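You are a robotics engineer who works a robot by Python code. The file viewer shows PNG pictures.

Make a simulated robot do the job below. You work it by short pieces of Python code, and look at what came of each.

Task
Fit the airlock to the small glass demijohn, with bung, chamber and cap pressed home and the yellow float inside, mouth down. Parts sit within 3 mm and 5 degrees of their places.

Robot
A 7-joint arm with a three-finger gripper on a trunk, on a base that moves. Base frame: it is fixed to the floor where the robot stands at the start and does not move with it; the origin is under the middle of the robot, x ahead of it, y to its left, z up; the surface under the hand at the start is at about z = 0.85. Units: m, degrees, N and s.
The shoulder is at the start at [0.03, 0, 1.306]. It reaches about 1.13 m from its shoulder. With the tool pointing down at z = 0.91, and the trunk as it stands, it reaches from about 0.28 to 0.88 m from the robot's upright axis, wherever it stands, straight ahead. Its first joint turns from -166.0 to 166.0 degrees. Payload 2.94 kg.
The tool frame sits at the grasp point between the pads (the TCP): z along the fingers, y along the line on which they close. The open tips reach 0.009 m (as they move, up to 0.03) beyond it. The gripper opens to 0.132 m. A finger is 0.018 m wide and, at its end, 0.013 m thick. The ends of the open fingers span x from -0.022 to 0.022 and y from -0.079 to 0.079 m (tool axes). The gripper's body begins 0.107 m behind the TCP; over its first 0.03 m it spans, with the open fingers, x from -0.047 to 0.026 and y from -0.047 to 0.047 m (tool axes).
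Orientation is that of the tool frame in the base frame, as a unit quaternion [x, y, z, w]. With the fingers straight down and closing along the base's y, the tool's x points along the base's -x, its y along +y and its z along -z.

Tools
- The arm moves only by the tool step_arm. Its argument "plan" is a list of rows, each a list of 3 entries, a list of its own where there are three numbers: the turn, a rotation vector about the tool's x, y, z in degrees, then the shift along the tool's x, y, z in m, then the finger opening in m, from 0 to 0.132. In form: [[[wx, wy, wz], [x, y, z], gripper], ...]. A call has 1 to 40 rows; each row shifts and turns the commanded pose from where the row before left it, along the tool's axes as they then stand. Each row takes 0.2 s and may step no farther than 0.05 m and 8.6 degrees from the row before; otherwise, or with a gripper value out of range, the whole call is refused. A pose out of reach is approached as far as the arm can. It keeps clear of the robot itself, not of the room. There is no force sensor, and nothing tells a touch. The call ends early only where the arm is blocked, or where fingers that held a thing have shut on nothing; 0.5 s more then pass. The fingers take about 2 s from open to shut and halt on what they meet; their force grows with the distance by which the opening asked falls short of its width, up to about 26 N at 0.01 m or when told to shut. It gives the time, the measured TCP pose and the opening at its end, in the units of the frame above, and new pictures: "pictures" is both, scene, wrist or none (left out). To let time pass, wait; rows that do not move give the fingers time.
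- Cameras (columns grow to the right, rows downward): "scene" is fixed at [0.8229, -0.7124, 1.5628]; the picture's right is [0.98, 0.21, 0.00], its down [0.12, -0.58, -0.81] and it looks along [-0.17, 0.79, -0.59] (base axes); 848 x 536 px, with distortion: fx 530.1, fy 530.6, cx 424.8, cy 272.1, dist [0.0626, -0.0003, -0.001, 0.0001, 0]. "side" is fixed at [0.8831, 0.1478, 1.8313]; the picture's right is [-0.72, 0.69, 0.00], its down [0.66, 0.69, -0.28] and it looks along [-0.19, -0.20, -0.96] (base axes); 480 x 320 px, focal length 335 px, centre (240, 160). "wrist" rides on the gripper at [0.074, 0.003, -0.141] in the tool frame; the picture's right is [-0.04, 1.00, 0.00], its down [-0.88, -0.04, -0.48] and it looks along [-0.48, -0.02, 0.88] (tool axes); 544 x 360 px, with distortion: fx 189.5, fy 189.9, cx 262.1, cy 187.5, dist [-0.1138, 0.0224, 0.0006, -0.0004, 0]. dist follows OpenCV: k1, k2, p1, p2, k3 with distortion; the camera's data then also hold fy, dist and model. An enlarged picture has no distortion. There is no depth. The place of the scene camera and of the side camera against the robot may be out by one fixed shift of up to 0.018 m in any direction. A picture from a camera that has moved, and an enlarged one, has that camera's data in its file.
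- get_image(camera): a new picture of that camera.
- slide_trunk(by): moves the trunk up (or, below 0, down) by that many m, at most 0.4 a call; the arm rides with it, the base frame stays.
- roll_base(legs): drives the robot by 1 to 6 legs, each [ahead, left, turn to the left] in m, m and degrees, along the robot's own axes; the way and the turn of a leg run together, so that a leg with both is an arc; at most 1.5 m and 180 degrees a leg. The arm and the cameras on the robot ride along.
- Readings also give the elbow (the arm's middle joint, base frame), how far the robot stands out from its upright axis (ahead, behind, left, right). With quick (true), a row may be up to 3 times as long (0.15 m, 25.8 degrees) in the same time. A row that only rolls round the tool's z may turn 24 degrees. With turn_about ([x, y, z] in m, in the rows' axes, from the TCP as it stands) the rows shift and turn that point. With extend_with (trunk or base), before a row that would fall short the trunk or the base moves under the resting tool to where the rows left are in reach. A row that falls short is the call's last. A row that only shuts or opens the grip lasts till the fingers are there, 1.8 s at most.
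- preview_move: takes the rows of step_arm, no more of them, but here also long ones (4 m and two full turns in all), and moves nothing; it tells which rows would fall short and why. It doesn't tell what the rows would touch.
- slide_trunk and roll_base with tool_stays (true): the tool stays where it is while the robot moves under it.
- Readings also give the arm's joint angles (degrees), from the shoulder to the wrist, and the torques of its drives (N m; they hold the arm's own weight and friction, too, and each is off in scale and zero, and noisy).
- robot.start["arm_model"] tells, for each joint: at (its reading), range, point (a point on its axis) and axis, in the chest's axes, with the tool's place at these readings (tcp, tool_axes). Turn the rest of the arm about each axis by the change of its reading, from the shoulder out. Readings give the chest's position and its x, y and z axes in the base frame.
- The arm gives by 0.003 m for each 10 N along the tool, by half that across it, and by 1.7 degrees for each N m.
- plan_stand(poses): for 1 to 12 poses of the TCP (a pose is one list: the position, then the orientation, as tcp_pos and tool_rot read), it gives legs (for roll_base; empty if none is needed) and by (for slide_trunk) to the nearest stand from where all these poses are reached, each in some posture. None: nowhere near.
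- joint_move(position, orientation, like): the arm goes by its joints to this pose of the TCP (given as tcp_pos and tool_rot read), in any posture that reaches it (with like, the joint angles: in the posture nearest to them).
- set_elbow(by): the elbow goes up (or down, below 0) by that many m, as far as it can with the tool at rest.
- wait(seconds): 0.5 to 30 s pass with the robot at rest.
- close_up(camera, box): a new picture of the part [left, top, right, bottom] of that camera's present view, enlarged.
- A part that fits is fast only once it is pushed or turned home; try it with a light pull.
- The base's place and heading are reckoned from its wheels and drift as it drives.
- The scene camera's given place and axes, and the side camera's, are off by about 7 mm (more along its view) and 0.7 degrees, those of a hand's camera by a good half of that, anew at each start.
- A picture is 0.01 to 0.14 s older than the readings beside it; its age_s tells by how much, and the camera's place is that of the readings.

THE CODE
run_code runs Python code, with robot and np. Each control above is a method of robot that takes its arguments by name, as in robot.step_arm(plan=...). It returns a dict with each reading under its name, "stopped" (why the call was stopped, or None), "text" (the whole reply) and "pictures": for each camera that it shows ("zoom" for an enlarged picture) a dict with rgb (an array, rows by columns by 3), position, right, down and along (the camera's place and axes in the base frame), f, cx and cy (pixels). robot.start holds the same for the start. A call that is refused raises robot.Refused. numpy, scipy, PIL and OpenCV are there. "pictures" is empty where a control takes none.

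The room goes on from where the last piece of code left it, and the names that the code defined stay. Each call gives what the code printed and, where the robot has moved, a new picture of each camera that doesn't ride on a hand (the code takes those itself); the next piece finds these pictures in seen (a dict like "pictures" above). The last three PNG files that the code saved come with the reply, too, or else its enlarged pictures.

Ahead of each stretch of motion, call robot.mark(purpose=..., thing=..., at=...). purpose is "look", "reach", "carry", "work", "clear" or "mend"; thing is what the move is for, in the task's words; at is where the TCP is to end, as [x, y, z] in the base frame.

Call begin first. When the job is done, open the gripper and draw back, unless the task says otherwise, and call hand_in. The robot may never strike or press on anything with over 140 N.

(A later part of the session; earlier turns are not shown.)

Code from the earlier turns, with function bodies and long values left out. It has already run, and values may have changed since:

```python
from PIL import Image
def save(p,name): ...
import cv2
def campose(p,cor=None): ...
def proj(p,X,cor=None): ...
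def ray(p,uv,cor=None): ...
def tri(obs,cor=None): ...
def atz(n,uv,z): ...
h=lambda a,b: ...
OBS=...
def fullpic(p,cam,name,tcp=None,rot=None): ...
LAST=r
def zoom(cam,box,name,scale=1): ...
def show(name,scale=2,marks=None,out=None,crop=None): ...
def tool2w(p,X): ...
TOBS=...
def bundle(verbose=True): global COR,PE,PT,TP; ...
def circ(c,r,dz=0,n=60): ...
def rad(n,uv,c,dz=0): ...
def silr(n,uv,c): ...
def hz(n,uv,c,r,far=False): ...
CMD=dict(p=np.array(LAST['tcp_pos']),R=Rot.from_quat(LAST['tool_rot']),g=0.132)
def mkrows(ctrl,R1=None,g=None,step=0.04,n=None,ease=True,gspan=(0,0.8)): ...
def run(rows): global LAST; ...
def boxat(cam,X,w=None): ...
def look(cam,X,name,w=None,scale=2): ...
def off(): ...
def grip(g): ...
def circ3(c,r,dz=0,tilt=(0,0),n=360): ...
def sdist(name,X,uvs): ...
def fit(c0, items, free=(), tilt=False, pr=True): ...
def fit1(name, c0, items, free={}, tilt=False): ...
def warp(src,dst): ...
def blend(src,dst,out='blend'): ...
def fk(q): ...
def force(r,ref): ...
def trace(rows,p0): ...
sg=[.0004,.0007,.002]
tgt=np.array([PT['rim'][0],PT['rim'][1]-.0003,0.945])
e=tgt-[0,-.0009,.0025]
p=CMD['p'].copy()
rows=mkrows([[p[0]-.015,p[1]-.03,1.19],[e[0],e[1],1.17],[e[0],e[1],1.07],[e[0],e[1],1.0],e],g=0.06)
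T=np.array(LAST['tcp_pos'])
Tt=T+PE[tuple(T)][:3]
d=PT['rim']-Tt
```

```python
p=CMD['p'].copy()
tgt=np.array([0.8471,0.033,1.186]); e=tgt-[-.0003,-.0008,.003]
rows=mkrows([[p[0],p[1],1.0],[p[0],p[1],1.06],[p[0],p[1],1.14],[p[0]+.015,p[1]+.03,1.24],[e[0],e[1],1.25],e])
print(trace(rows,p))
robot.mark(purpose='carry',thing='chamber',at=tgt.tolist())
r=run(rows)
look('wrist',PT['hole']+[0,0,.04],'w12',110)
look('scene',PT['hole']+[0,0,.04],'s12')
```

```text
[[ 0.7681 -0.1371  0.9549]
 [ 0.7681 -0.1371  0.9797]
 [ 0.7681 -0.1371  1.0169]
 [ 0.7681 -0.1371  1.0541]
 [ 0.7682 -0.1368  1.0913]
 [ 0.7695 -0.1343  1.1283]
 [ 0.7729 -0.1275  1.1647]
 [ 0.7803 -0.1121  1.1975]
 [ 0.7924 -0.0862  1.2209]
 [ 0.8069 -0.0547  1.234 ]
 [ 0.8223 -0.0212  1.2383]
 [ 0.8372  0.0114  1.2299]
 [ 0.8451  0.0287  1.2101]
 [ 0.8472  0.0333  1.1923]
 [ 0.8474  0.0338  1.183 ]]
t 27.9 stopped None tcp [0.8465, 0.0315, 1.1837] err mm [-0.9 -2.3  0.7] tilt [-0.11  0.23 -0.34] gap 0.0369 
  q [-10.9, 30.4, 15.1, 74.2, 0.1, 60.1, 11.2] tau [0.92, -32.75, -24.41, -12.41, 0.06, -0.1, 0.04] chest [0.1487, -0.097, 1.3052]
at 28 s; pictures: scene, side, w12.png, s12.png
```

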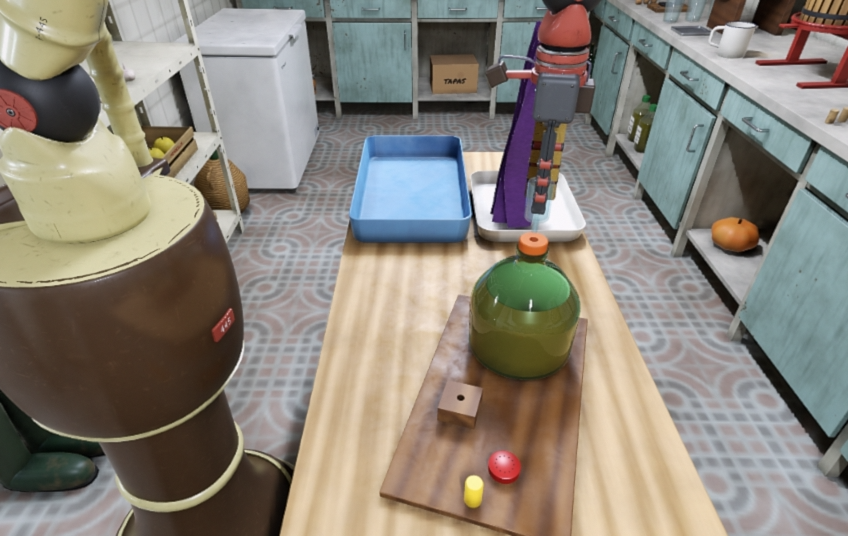

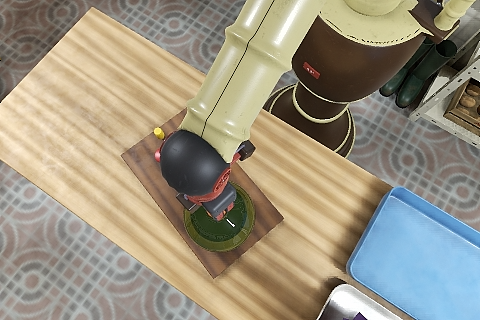

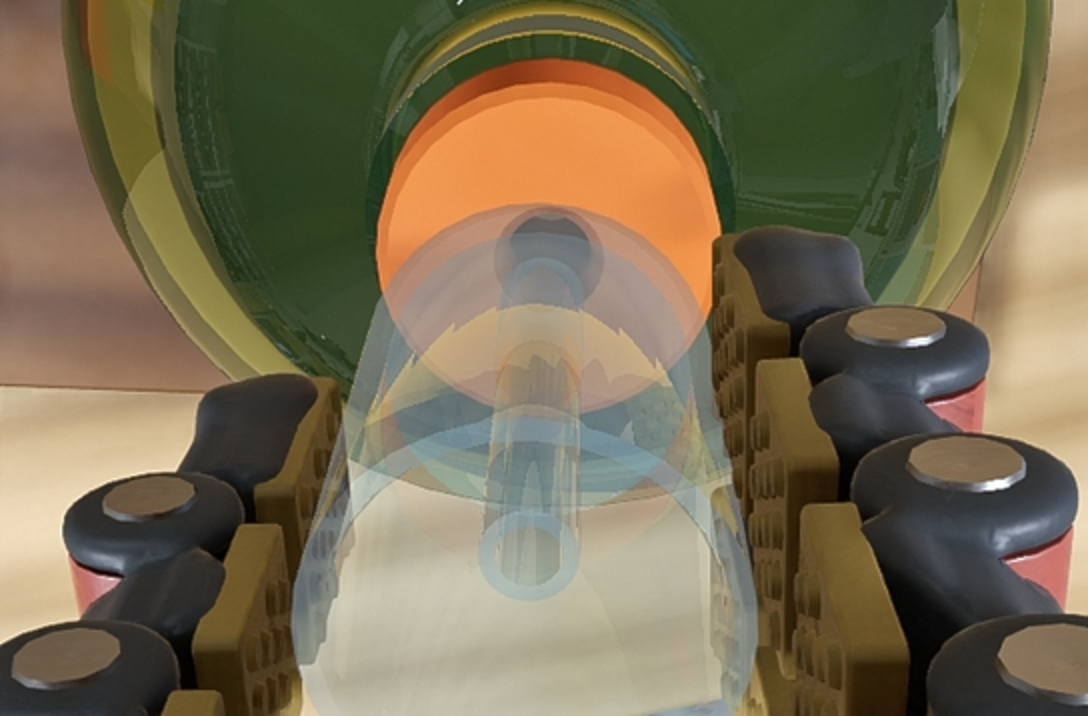

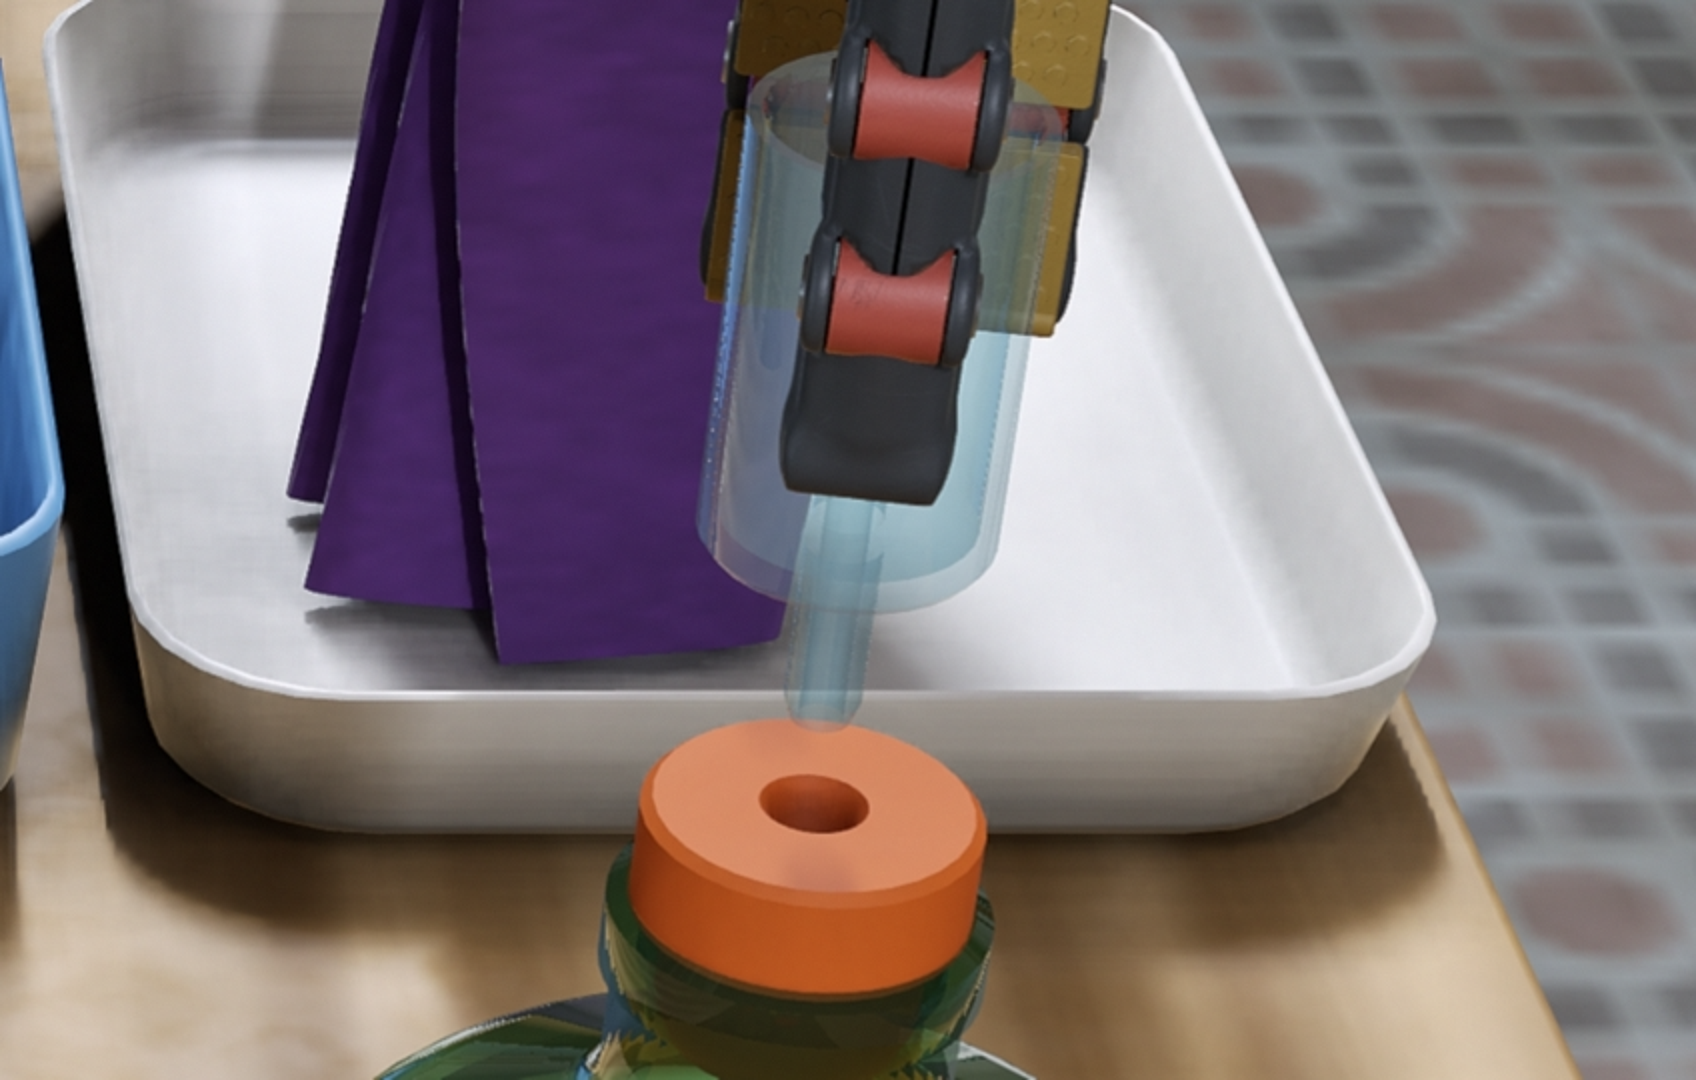

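```python
H,e=tri([('s12',h(814,803.5)),('w12',h(549.5,256))]); print(H,e)
T=np.array(LAST['tcp_pos'])
CH=fit(T+[0,0,.0104],[('s12',[('r',0),('r',-.06)],[(747,110),(722,310),(697,515),(1064,135),(1030,335),(999,545),(850,614),(740,582),(950,596),(800,60)]),
 ('s12',[('rs',-.06),('rs',-.085)],[(793,600),(783,690),(874,600),(863,695)]),
 ('w12',[('r',0),('r',-.06)],[(545,203),(440,236),(650,240),(358,370),(310,550),(292,630),(757,635)]),
 ('w12',[('rt',-.0139)],[(478,555),(579,556),(528,510),(528,601)]),
 ('w12',[('rs',-.06),('rs',-.084)],[(501,295),(584,297)])],dict(r=.019,rs=.005,rt=.0045))
print((H-CH)*1e3,(CH-T)*1e3)
mk=[(circ(CH,.019,-.06),(255,0,0)),(circ(CH,.019),(255,0,0)),(circ(CH,.005,-.084,24),(255,255,0)),(circ(CH,.005,H[2]-CH[2],24),(0,0,255)),(circ(H,.007,0,24),(0,255,0))]
show('w12',4,mk,crop=(150,60,400,320)); show('s12',4,mk,crop=(300,220,520,450))
```

```text
[0.8476 0.0331 1.0934] [np.float64(0.00027595551214467734), np.float64(0.0002759555121447116)]
c [0.8464 0.0323 1.1942] tilt [0. 0.] {'r': 18.58, 'rs': 5.03, 'rt': 4.43} rms 1.87
[   1.1892    0.7605 -100.7979] [-0.0632  0.8378 10.4982]
at 28 s; pictures: w12.png, s12.png
```

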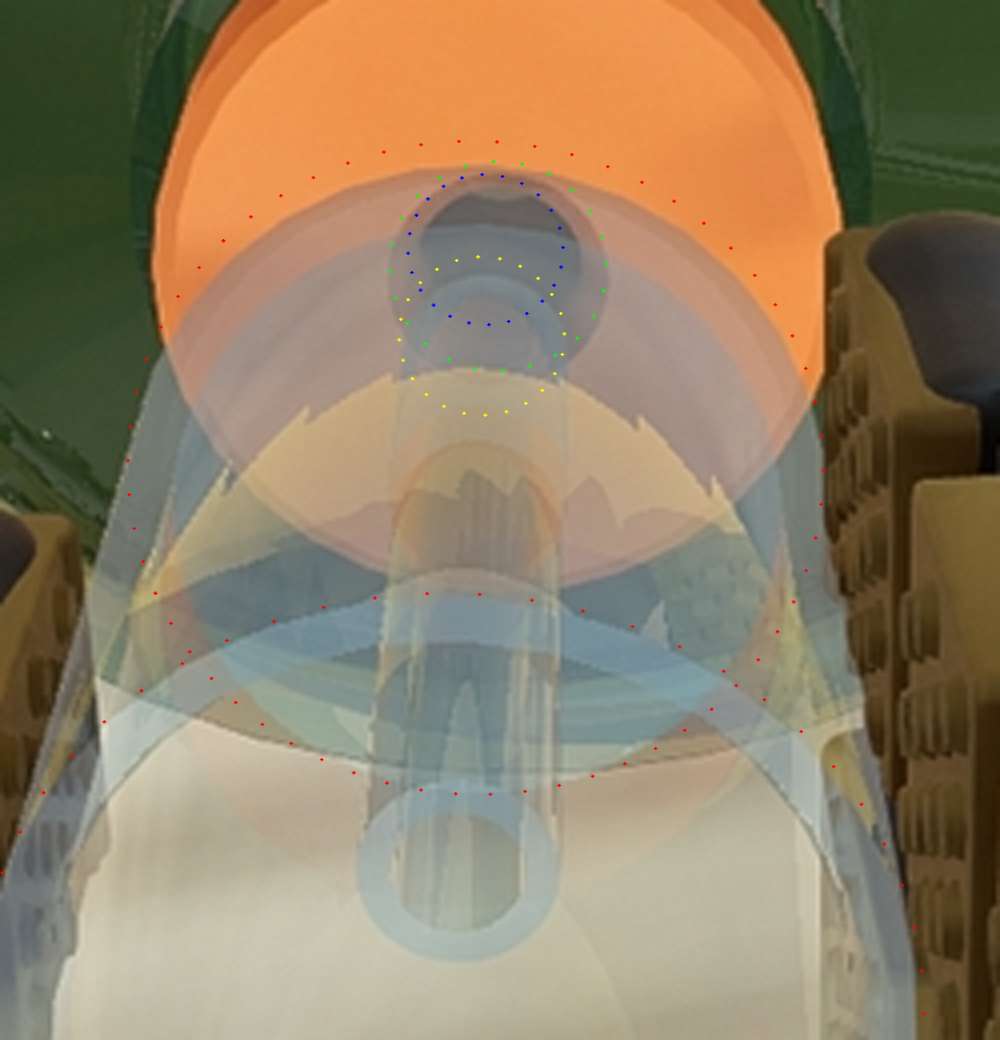

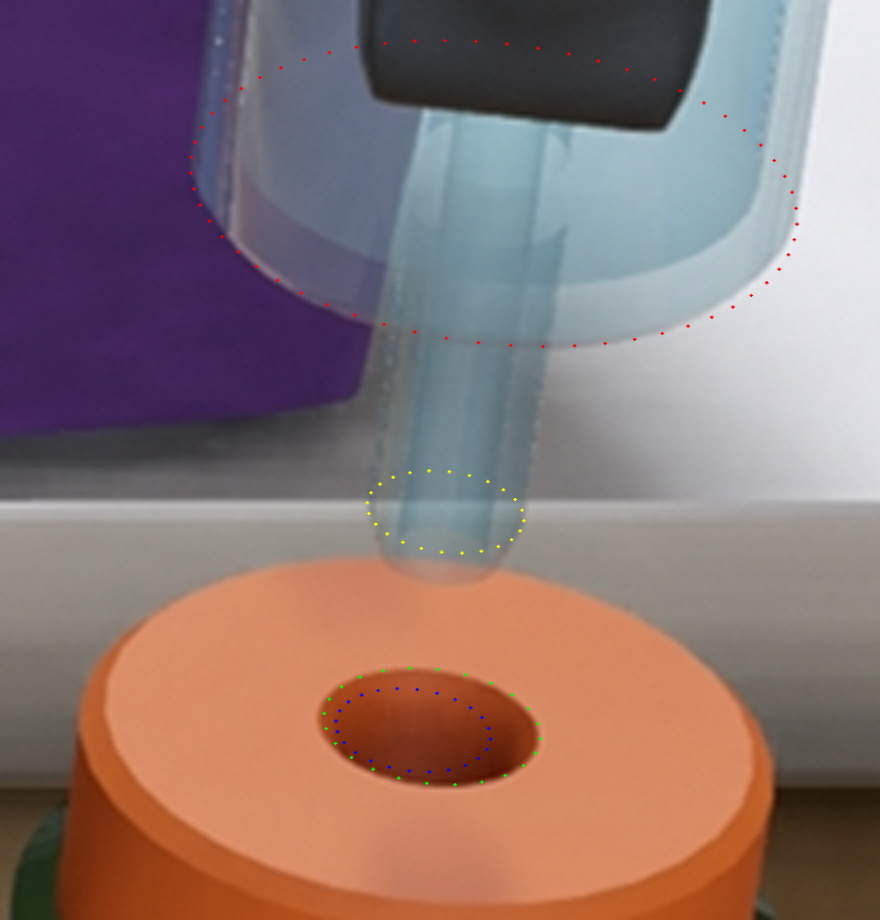

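```python
REF=LAST; OFF=off(); p=CMD['p'].copy()
d=np.array([0.0008,0.0008,-0.0400])
robot.mark(purpose='carry',thing='chamber',at=(T+d).tolist())
r=run(mkrows([p+d*[1,1,.1],p+d*[1,1,.25],p+d*[1,1,.5],p+d],step=0.007))
print(force(r,REF),(off()-OFF)*1e3)
SB=boxat('scene',H+[0,0,.025]); WB=boxat('wrist',np.array(LAST['tcp_pos'])-[0,0,.015],130)
zoom('scene',SB,'s13',2); zoom('wrist',WB,'w13',2)
```

```text
t 29.9 stopped None tcp [0.8472, 0.0336, 1.1464] err mm [-1.  -1.   3.4] tilt [-0.11 -0.   -0.23] gap 0.0369 
  q [-11.1, 31.9, 16.8, 74.8, -0.1, 56.2, 11.5] tau [0.55, -30.98, -22.97, -11.34, 0.23, 0.17, 0.04] chest [0.149, -0.0974, 1.3052]
[-0.9  0.5 -2.1] [-0.1  1.3  2.7]
at 30 s; pictures: scene, side, s13.png, w13.png
```

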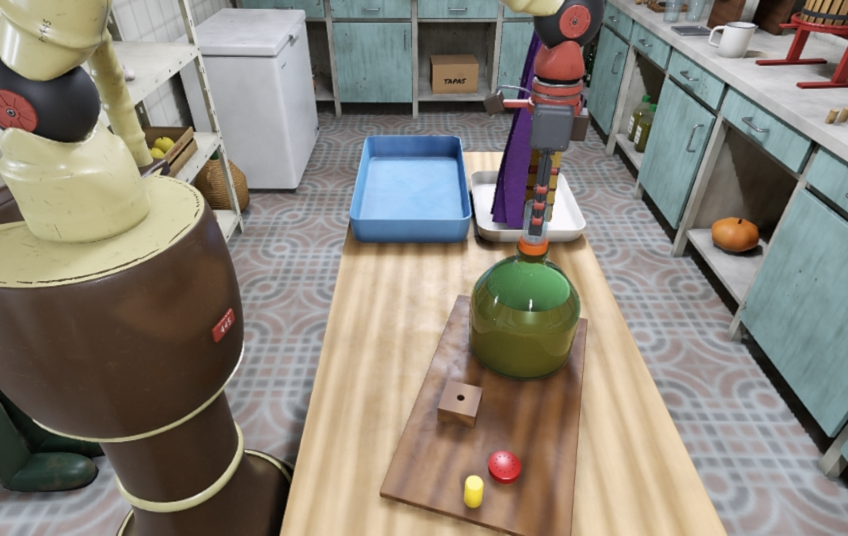

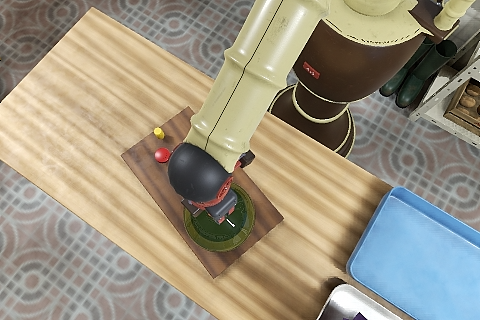

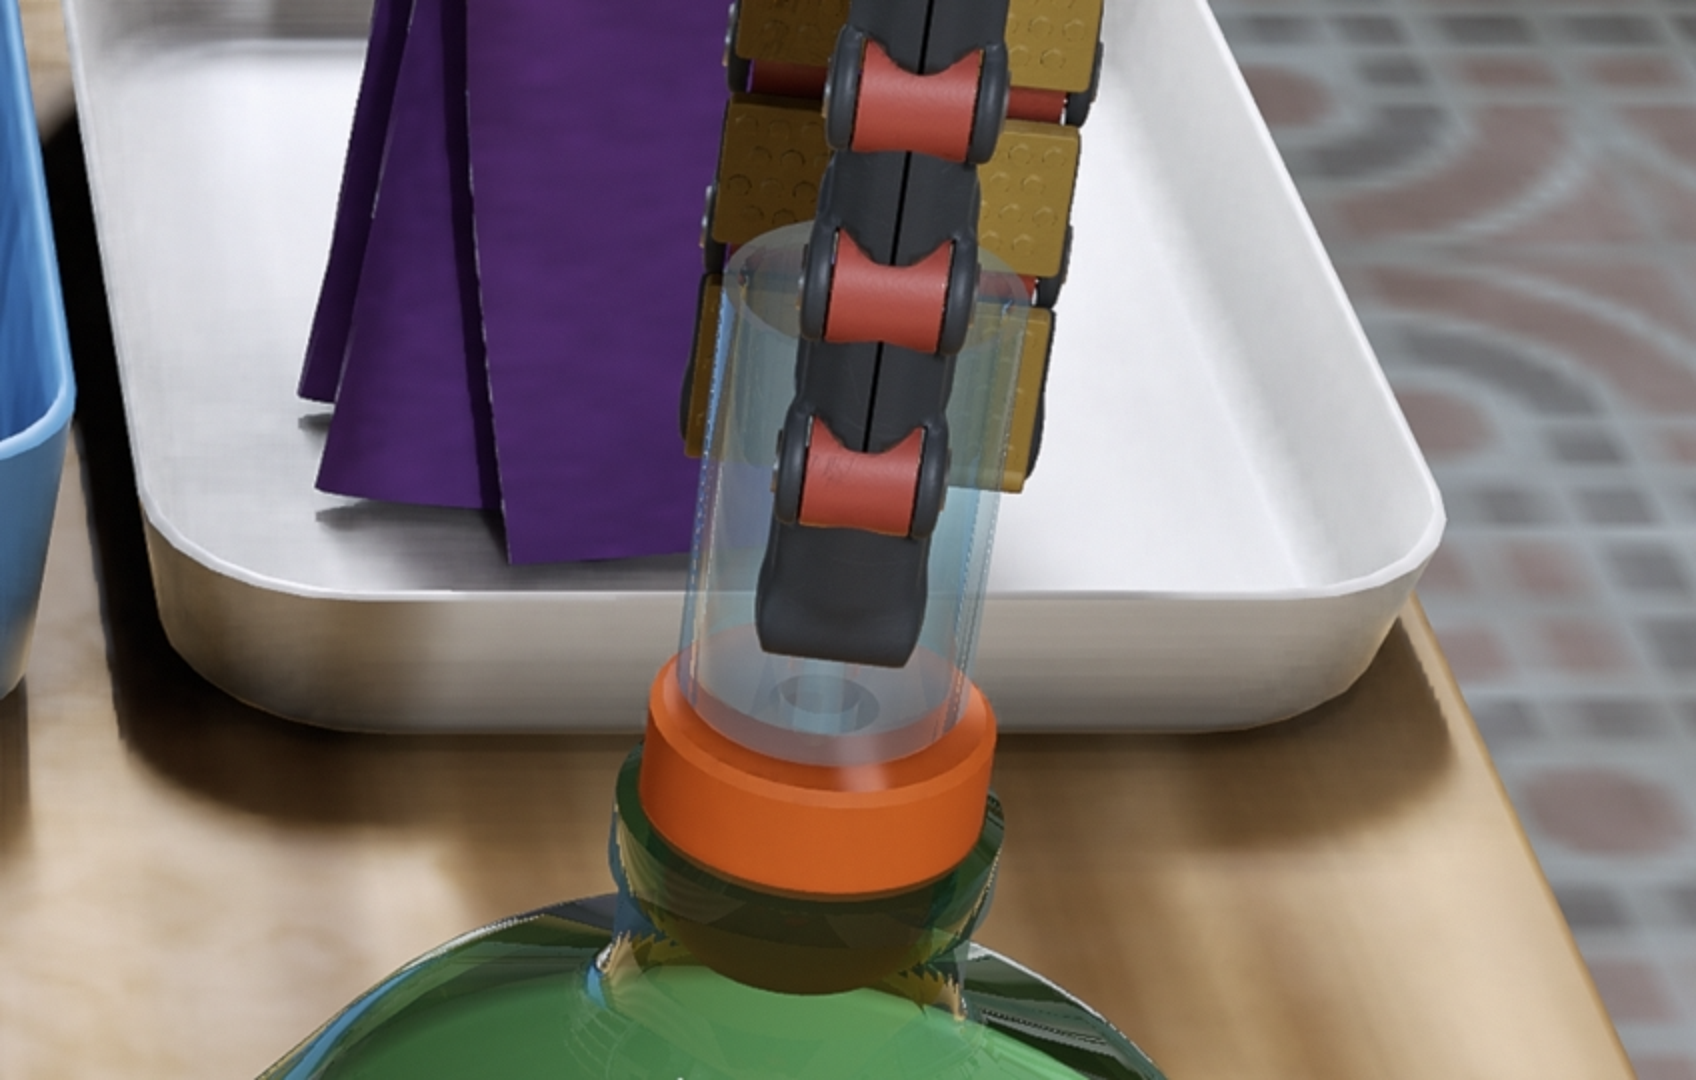

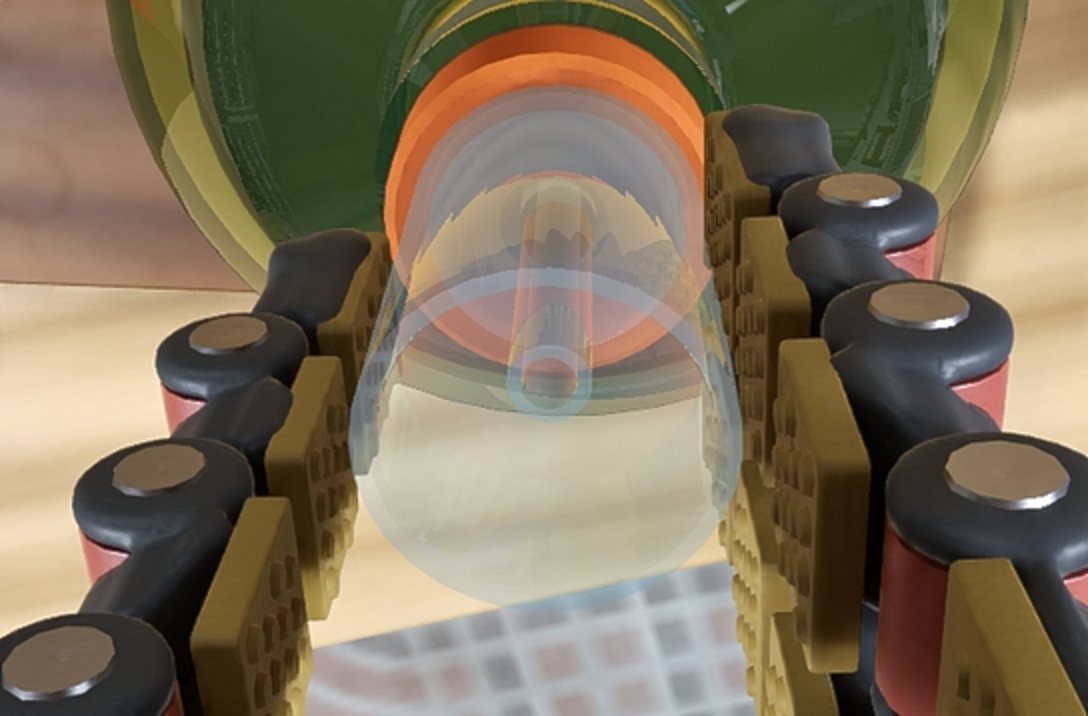

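```python
REF=LAST; OFF=off(); p=CMD['p'].copy(); T=np.array(LAST['tcp_pos']); P_SEAT=p.copy()
robot.mark(purpose='work',thing='chamber',at=(T+[0,0,-.003]).tolist())
r=run(mkrows([p+[0,0,-.013]],step=0.003))
print(force(r,REF),(off()-OFF)*1e3)
zoom('scene',SB,'s14',2); zoom('wrist',WB,'w14',0); blend('w13','w14')
```

```text
t 31.4 stopped None tcp [0.8497, 0.0335, 1.1444] err mm [ 1.5 -1.1 14.4] tilt [ 0.11 -0.11 -0.11] gap 0.0369 
  q [-11.0, 32.9, 16.7, 73.8, 0.0, 56.4, 11.3] tau [-0.8, -17.91, -12.19, -4.69, 0.62, -0.95, 0.05] chest [0.1446, -0.0991, 1.3057]
[  3.1   2.3 -21.3] [ 2.5 -0.1 11. ]
at 31 s; pictures: scene, side, s14.png, blend.png
```

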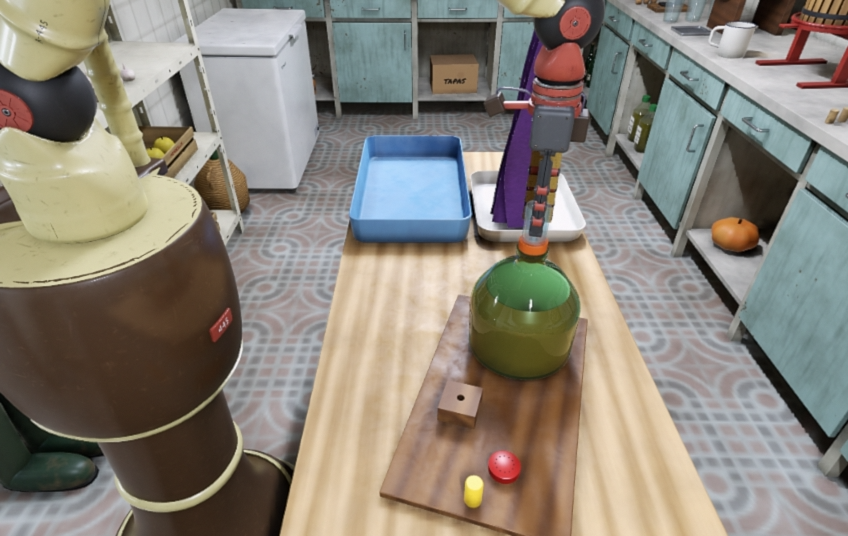

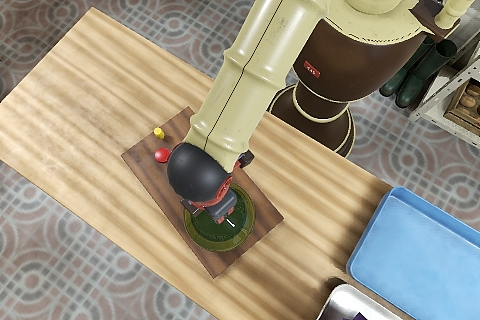

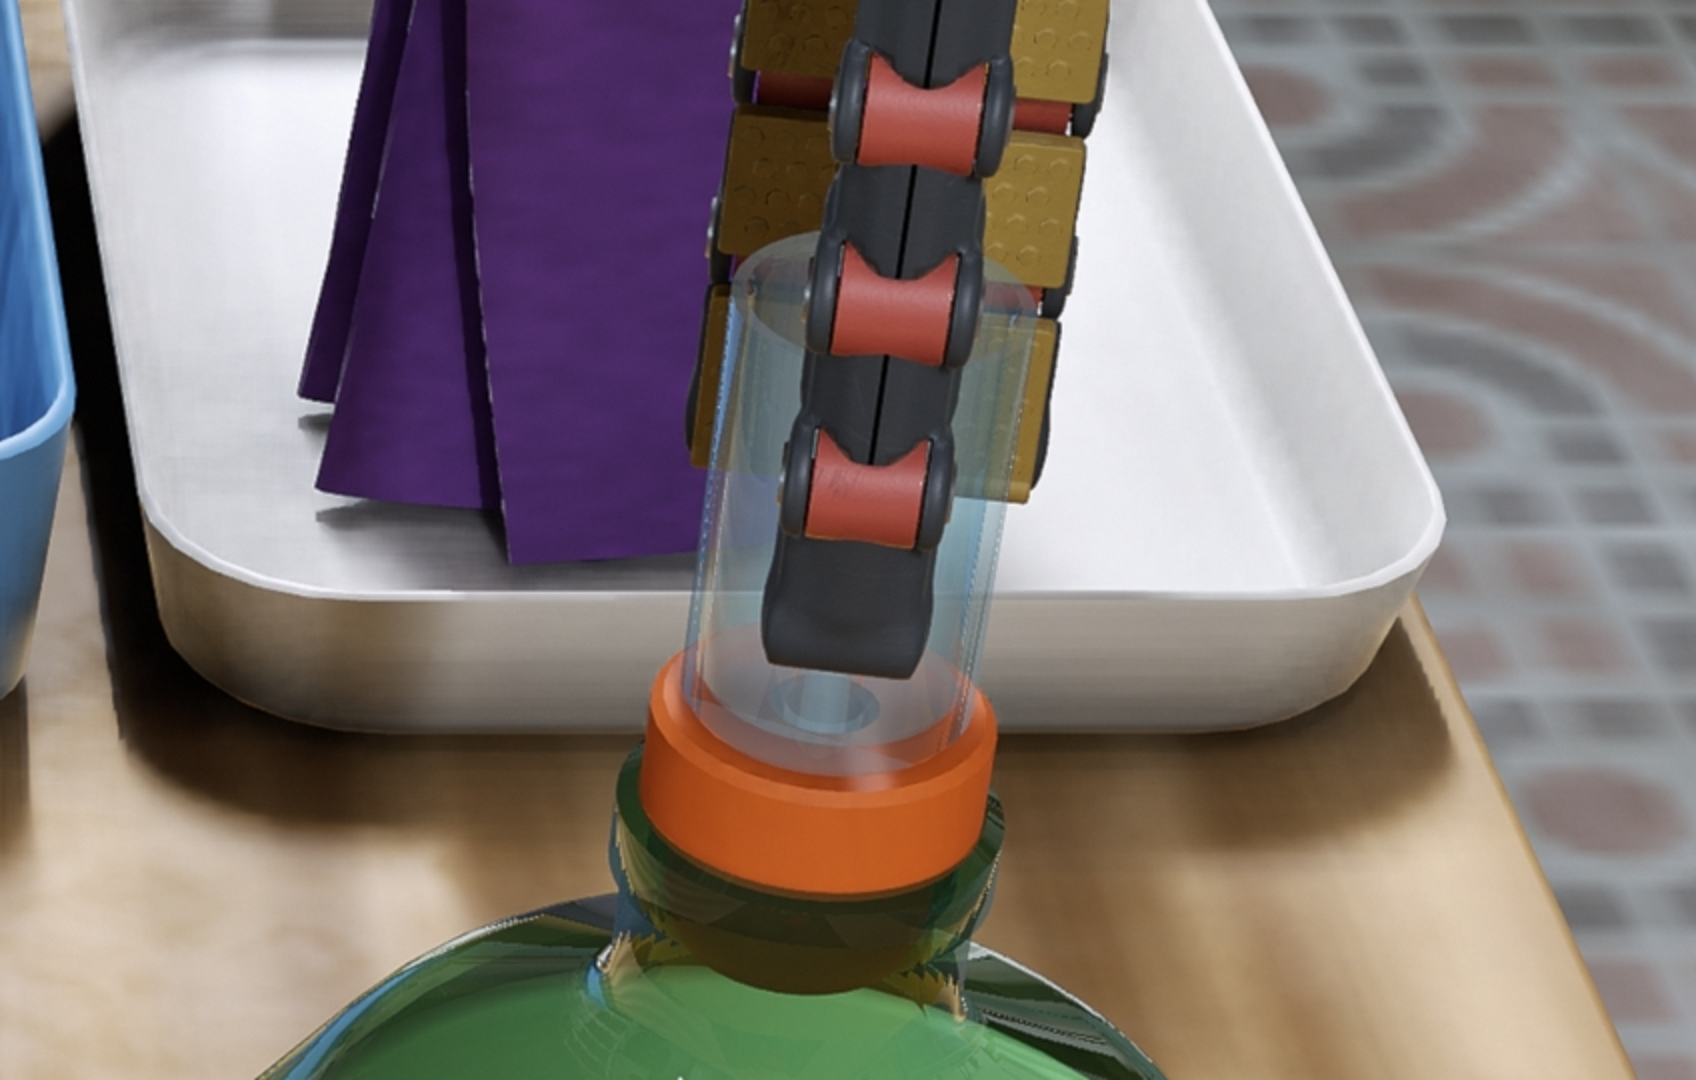

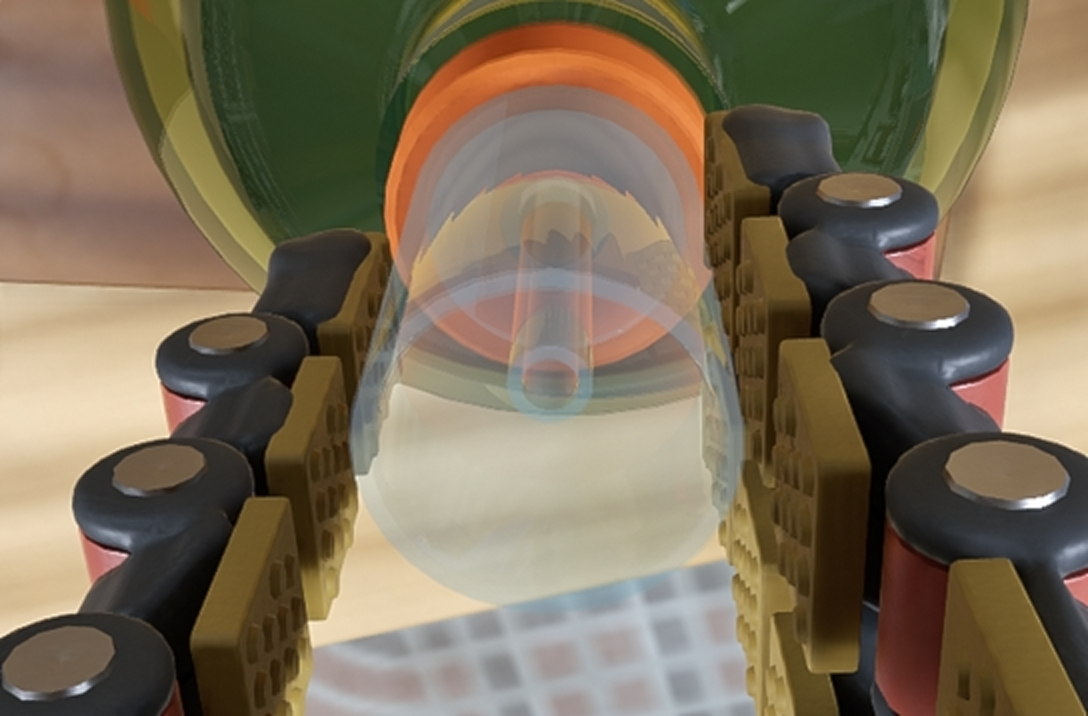

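```python
robot.mark(purpose='work',thing='chamber',at=[0.848,0.0335,1.146])
r=run(mkrows([P_SEAT+[0.0005,0,.0016]],step=0.005))
print(force(r,REF),(off()-OFF)*1e3)
zoom('scene',SB,'s15',0); zoom('wrist',WB,'w15',2); blend('s14','s15')
```

```text
t 32.9 stopped None tcp [0.8481, 0.0343, 1.1459] err mm [-0.6 -0.3  1.3] tilt [-0.23  0.11 -0.23] gap 0.0369 
  q [-11.1, 31.9, 16.8, 74.6, -0.1, 56.4, 11.5] tau [0.39, -33.43, -24.45, -11.97, 0.32, 0.12, 0.03] chest [0.1491, -0.0971, 1.3057]
[-0.1  0.3  2.7] [ 0.4  0.7 -2.1]
at 33 s; pictures: scene, side, w15.png, blend.png
```

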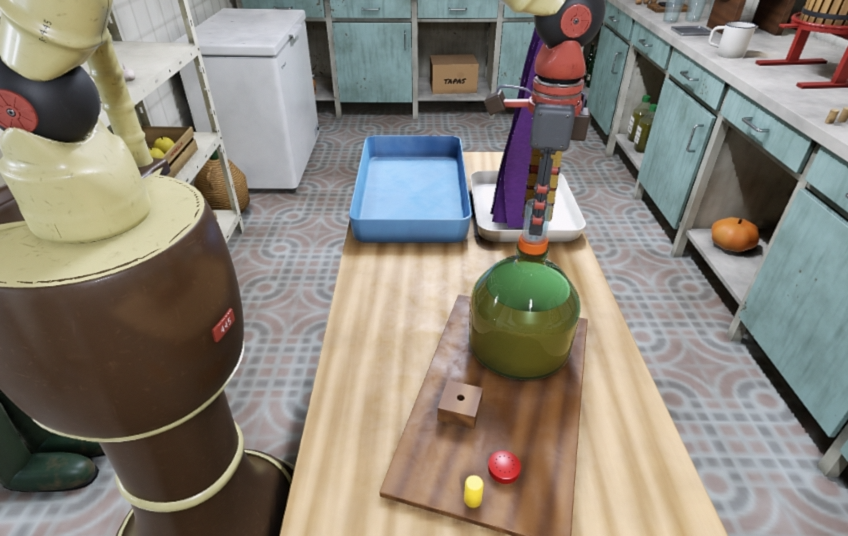

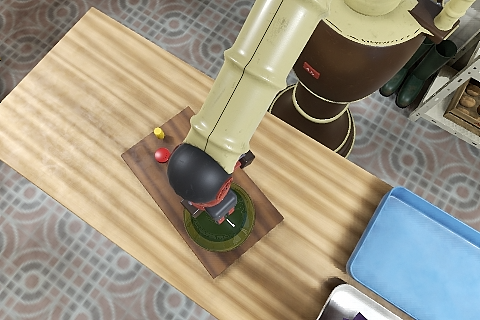

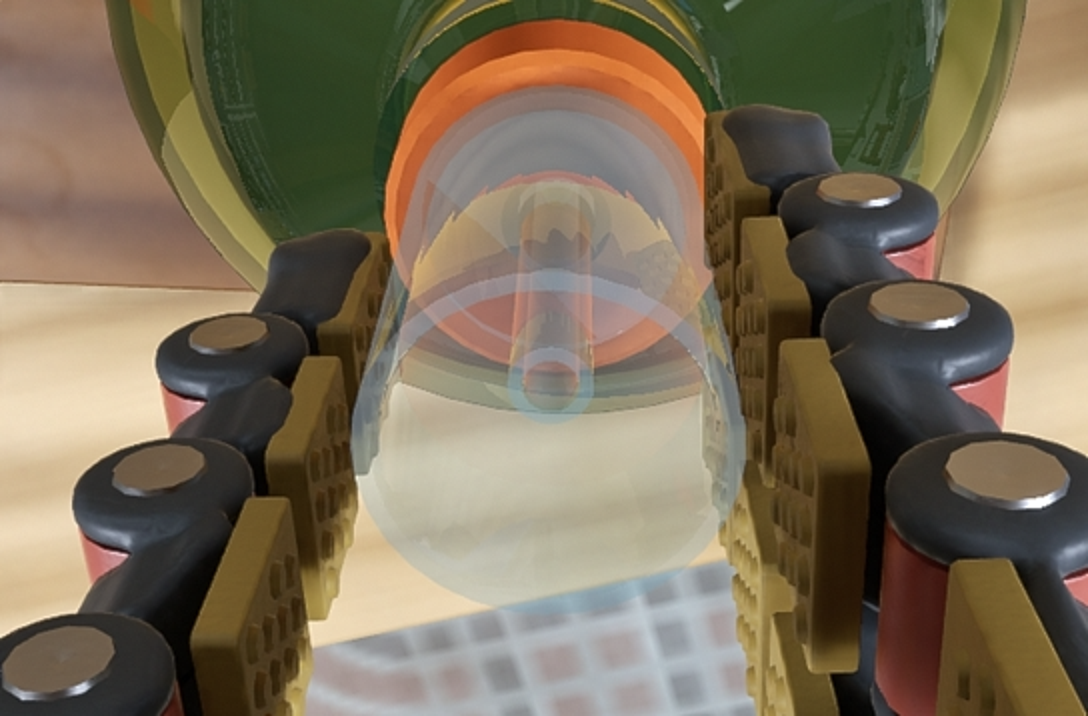

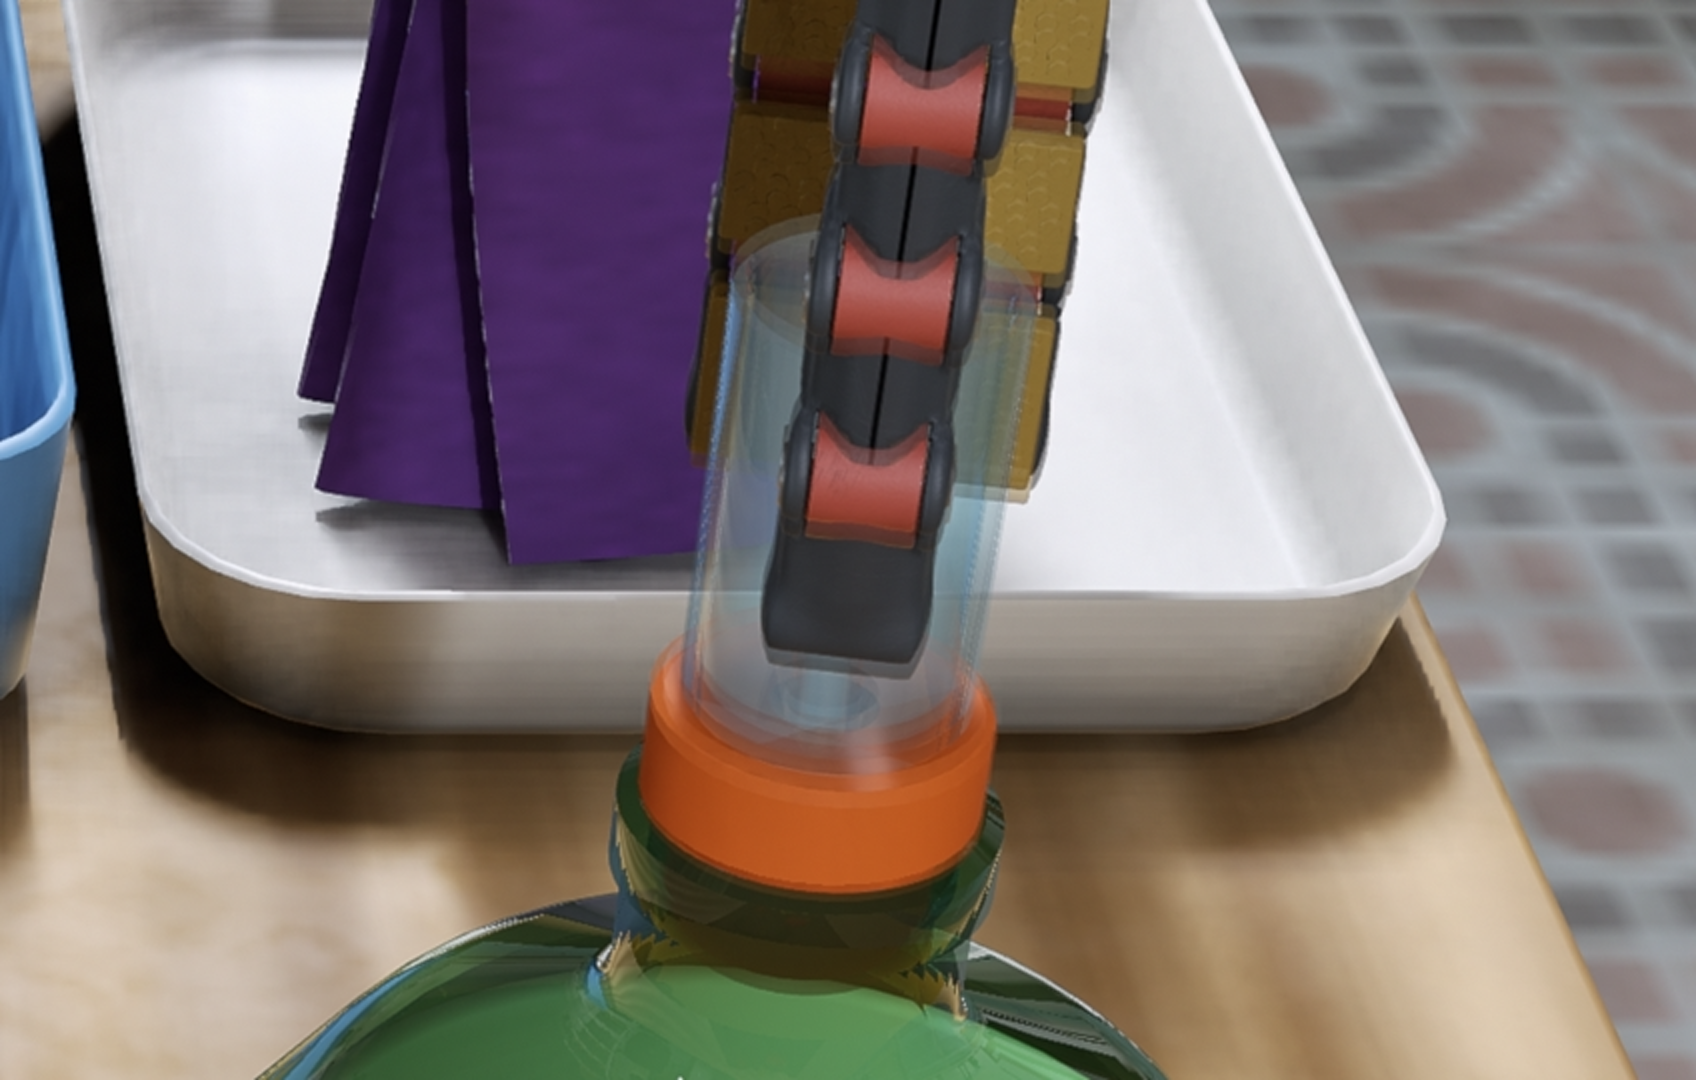

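```python
def strip(names,ref,crop,scale=3,out='strip'):
    x0,y0,x1,y1=crop
    ims=[cv2.resize(warp(n,ref)[y0:y1,x0:x1],None,fx=scale,fy=scale,interpolation=cv2.INTER_CUBIC) for n in names]
    Image.fromarray(np.hstack(ims)).save(out+'.png')
def shift(a,b,ref,crop):
    x0,y0,x1,y1=crop
    f=lambda n:(lambda im:(im[...,0]-im[...,1])/(im.sum(2)+30))(warp(n,ref).astype(np.float32))[y0:y1,x0:x1]
    M=np.eye(2,3,dtype=np.float32)
    cc,M=cv2.findTransformECC(f(a),f(b),M,cv2.MOTION_TRANSLATION,(3,100,1e-6),None,5); return (M[:,2]/3.85).round(2),round(cc,3)
for n in('s5','s6','s7','s8','s12','s13','s14','s15'): print(n,shift('s9',n,'s13',(462,365,510,450)),shift('s9',n,'s13',(310,355,350,440)))
strip(['s13','s14','s15'],'s13',(300,280,520,520),2)
```

```text
s5 (array([-0.34, -0.33], dtype=float32), 0.986) (array([-0.3 , -0.53], dtype=float32), 0.984)
s6 (array([-0.07,  0.03], dtype=float32), 0.985) (array([-0.04, -0.08], dtype=float32), 0.984)
s7 (array([-0.  ,  0.03], dtype=float32), 0.988) (array([ 0.02, -0.01], dtype=float32), 0.994)
s8 (array([-0.03,  0.  ], dtype=float32), 0.987) (array([-0.01, -0.03], dtype=float32), 0.994)
s12 (array([0.02, 0.19], dtype=float32), 0.971) (array([0.  , 0.06], dtype=float32), 0.995)
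s13 (array([-0.07,  0.09], dtype=float32), 0.989) (array([-0.05,  0.01], dtype=float32), 0.995)
s14 (array([-0.02,  0.09], dtype=float32), 0.994) (array([0.  , 0.03], dtype=float32), 0.997)
s15 (array([-0.33, -0.66], dtype=float32), 0.986) (array([-0.12, -0.74], dtype=float32), 0.989)
at 33 s; pictures: strip.png
```

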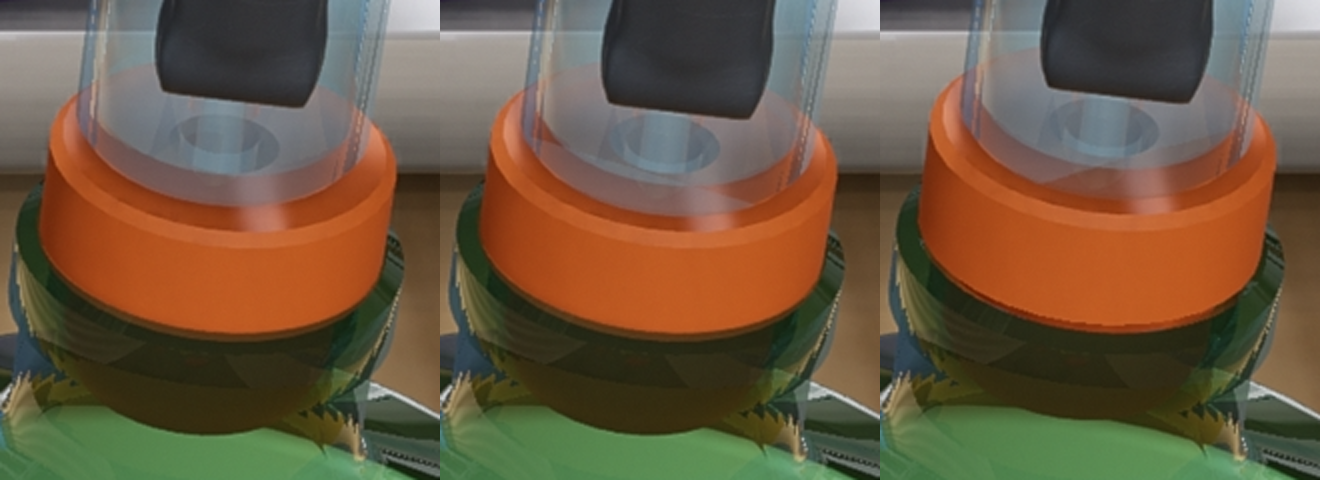

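```python
p=CMD['p'].copy(); P_LOOSE=p.copy()
robot.mark(purpose='mend',thing='bung',at=[0.848,0.0335,1.172])
r=run(mkrows([p+[0,-.0003,.003],p+[0,-.0003,.026]],step=0.012))
zoom('scene',SB,'s16',2); zoom('wrist',boxat('wrist',H,91),'w16',2)
```

```text
t 34.1 stopped None tcp [0.8484, 0.0326, 1.1732] err mm [-0.3 -1.7  2.6] tilt [-0.    0.23 -0.34] gap 0.0369 
  q [-10.9, 30.7, 15.8, 74.3, 0.1, 59.0, 11.2] tau [0.39, -33.01, -24.69, -12.68, -0.05, -0.03, 0.1] chest [0.1489, -0.097, 1.3058]
at 34 s; pictures: scene, side, s16.png, w16.png
```

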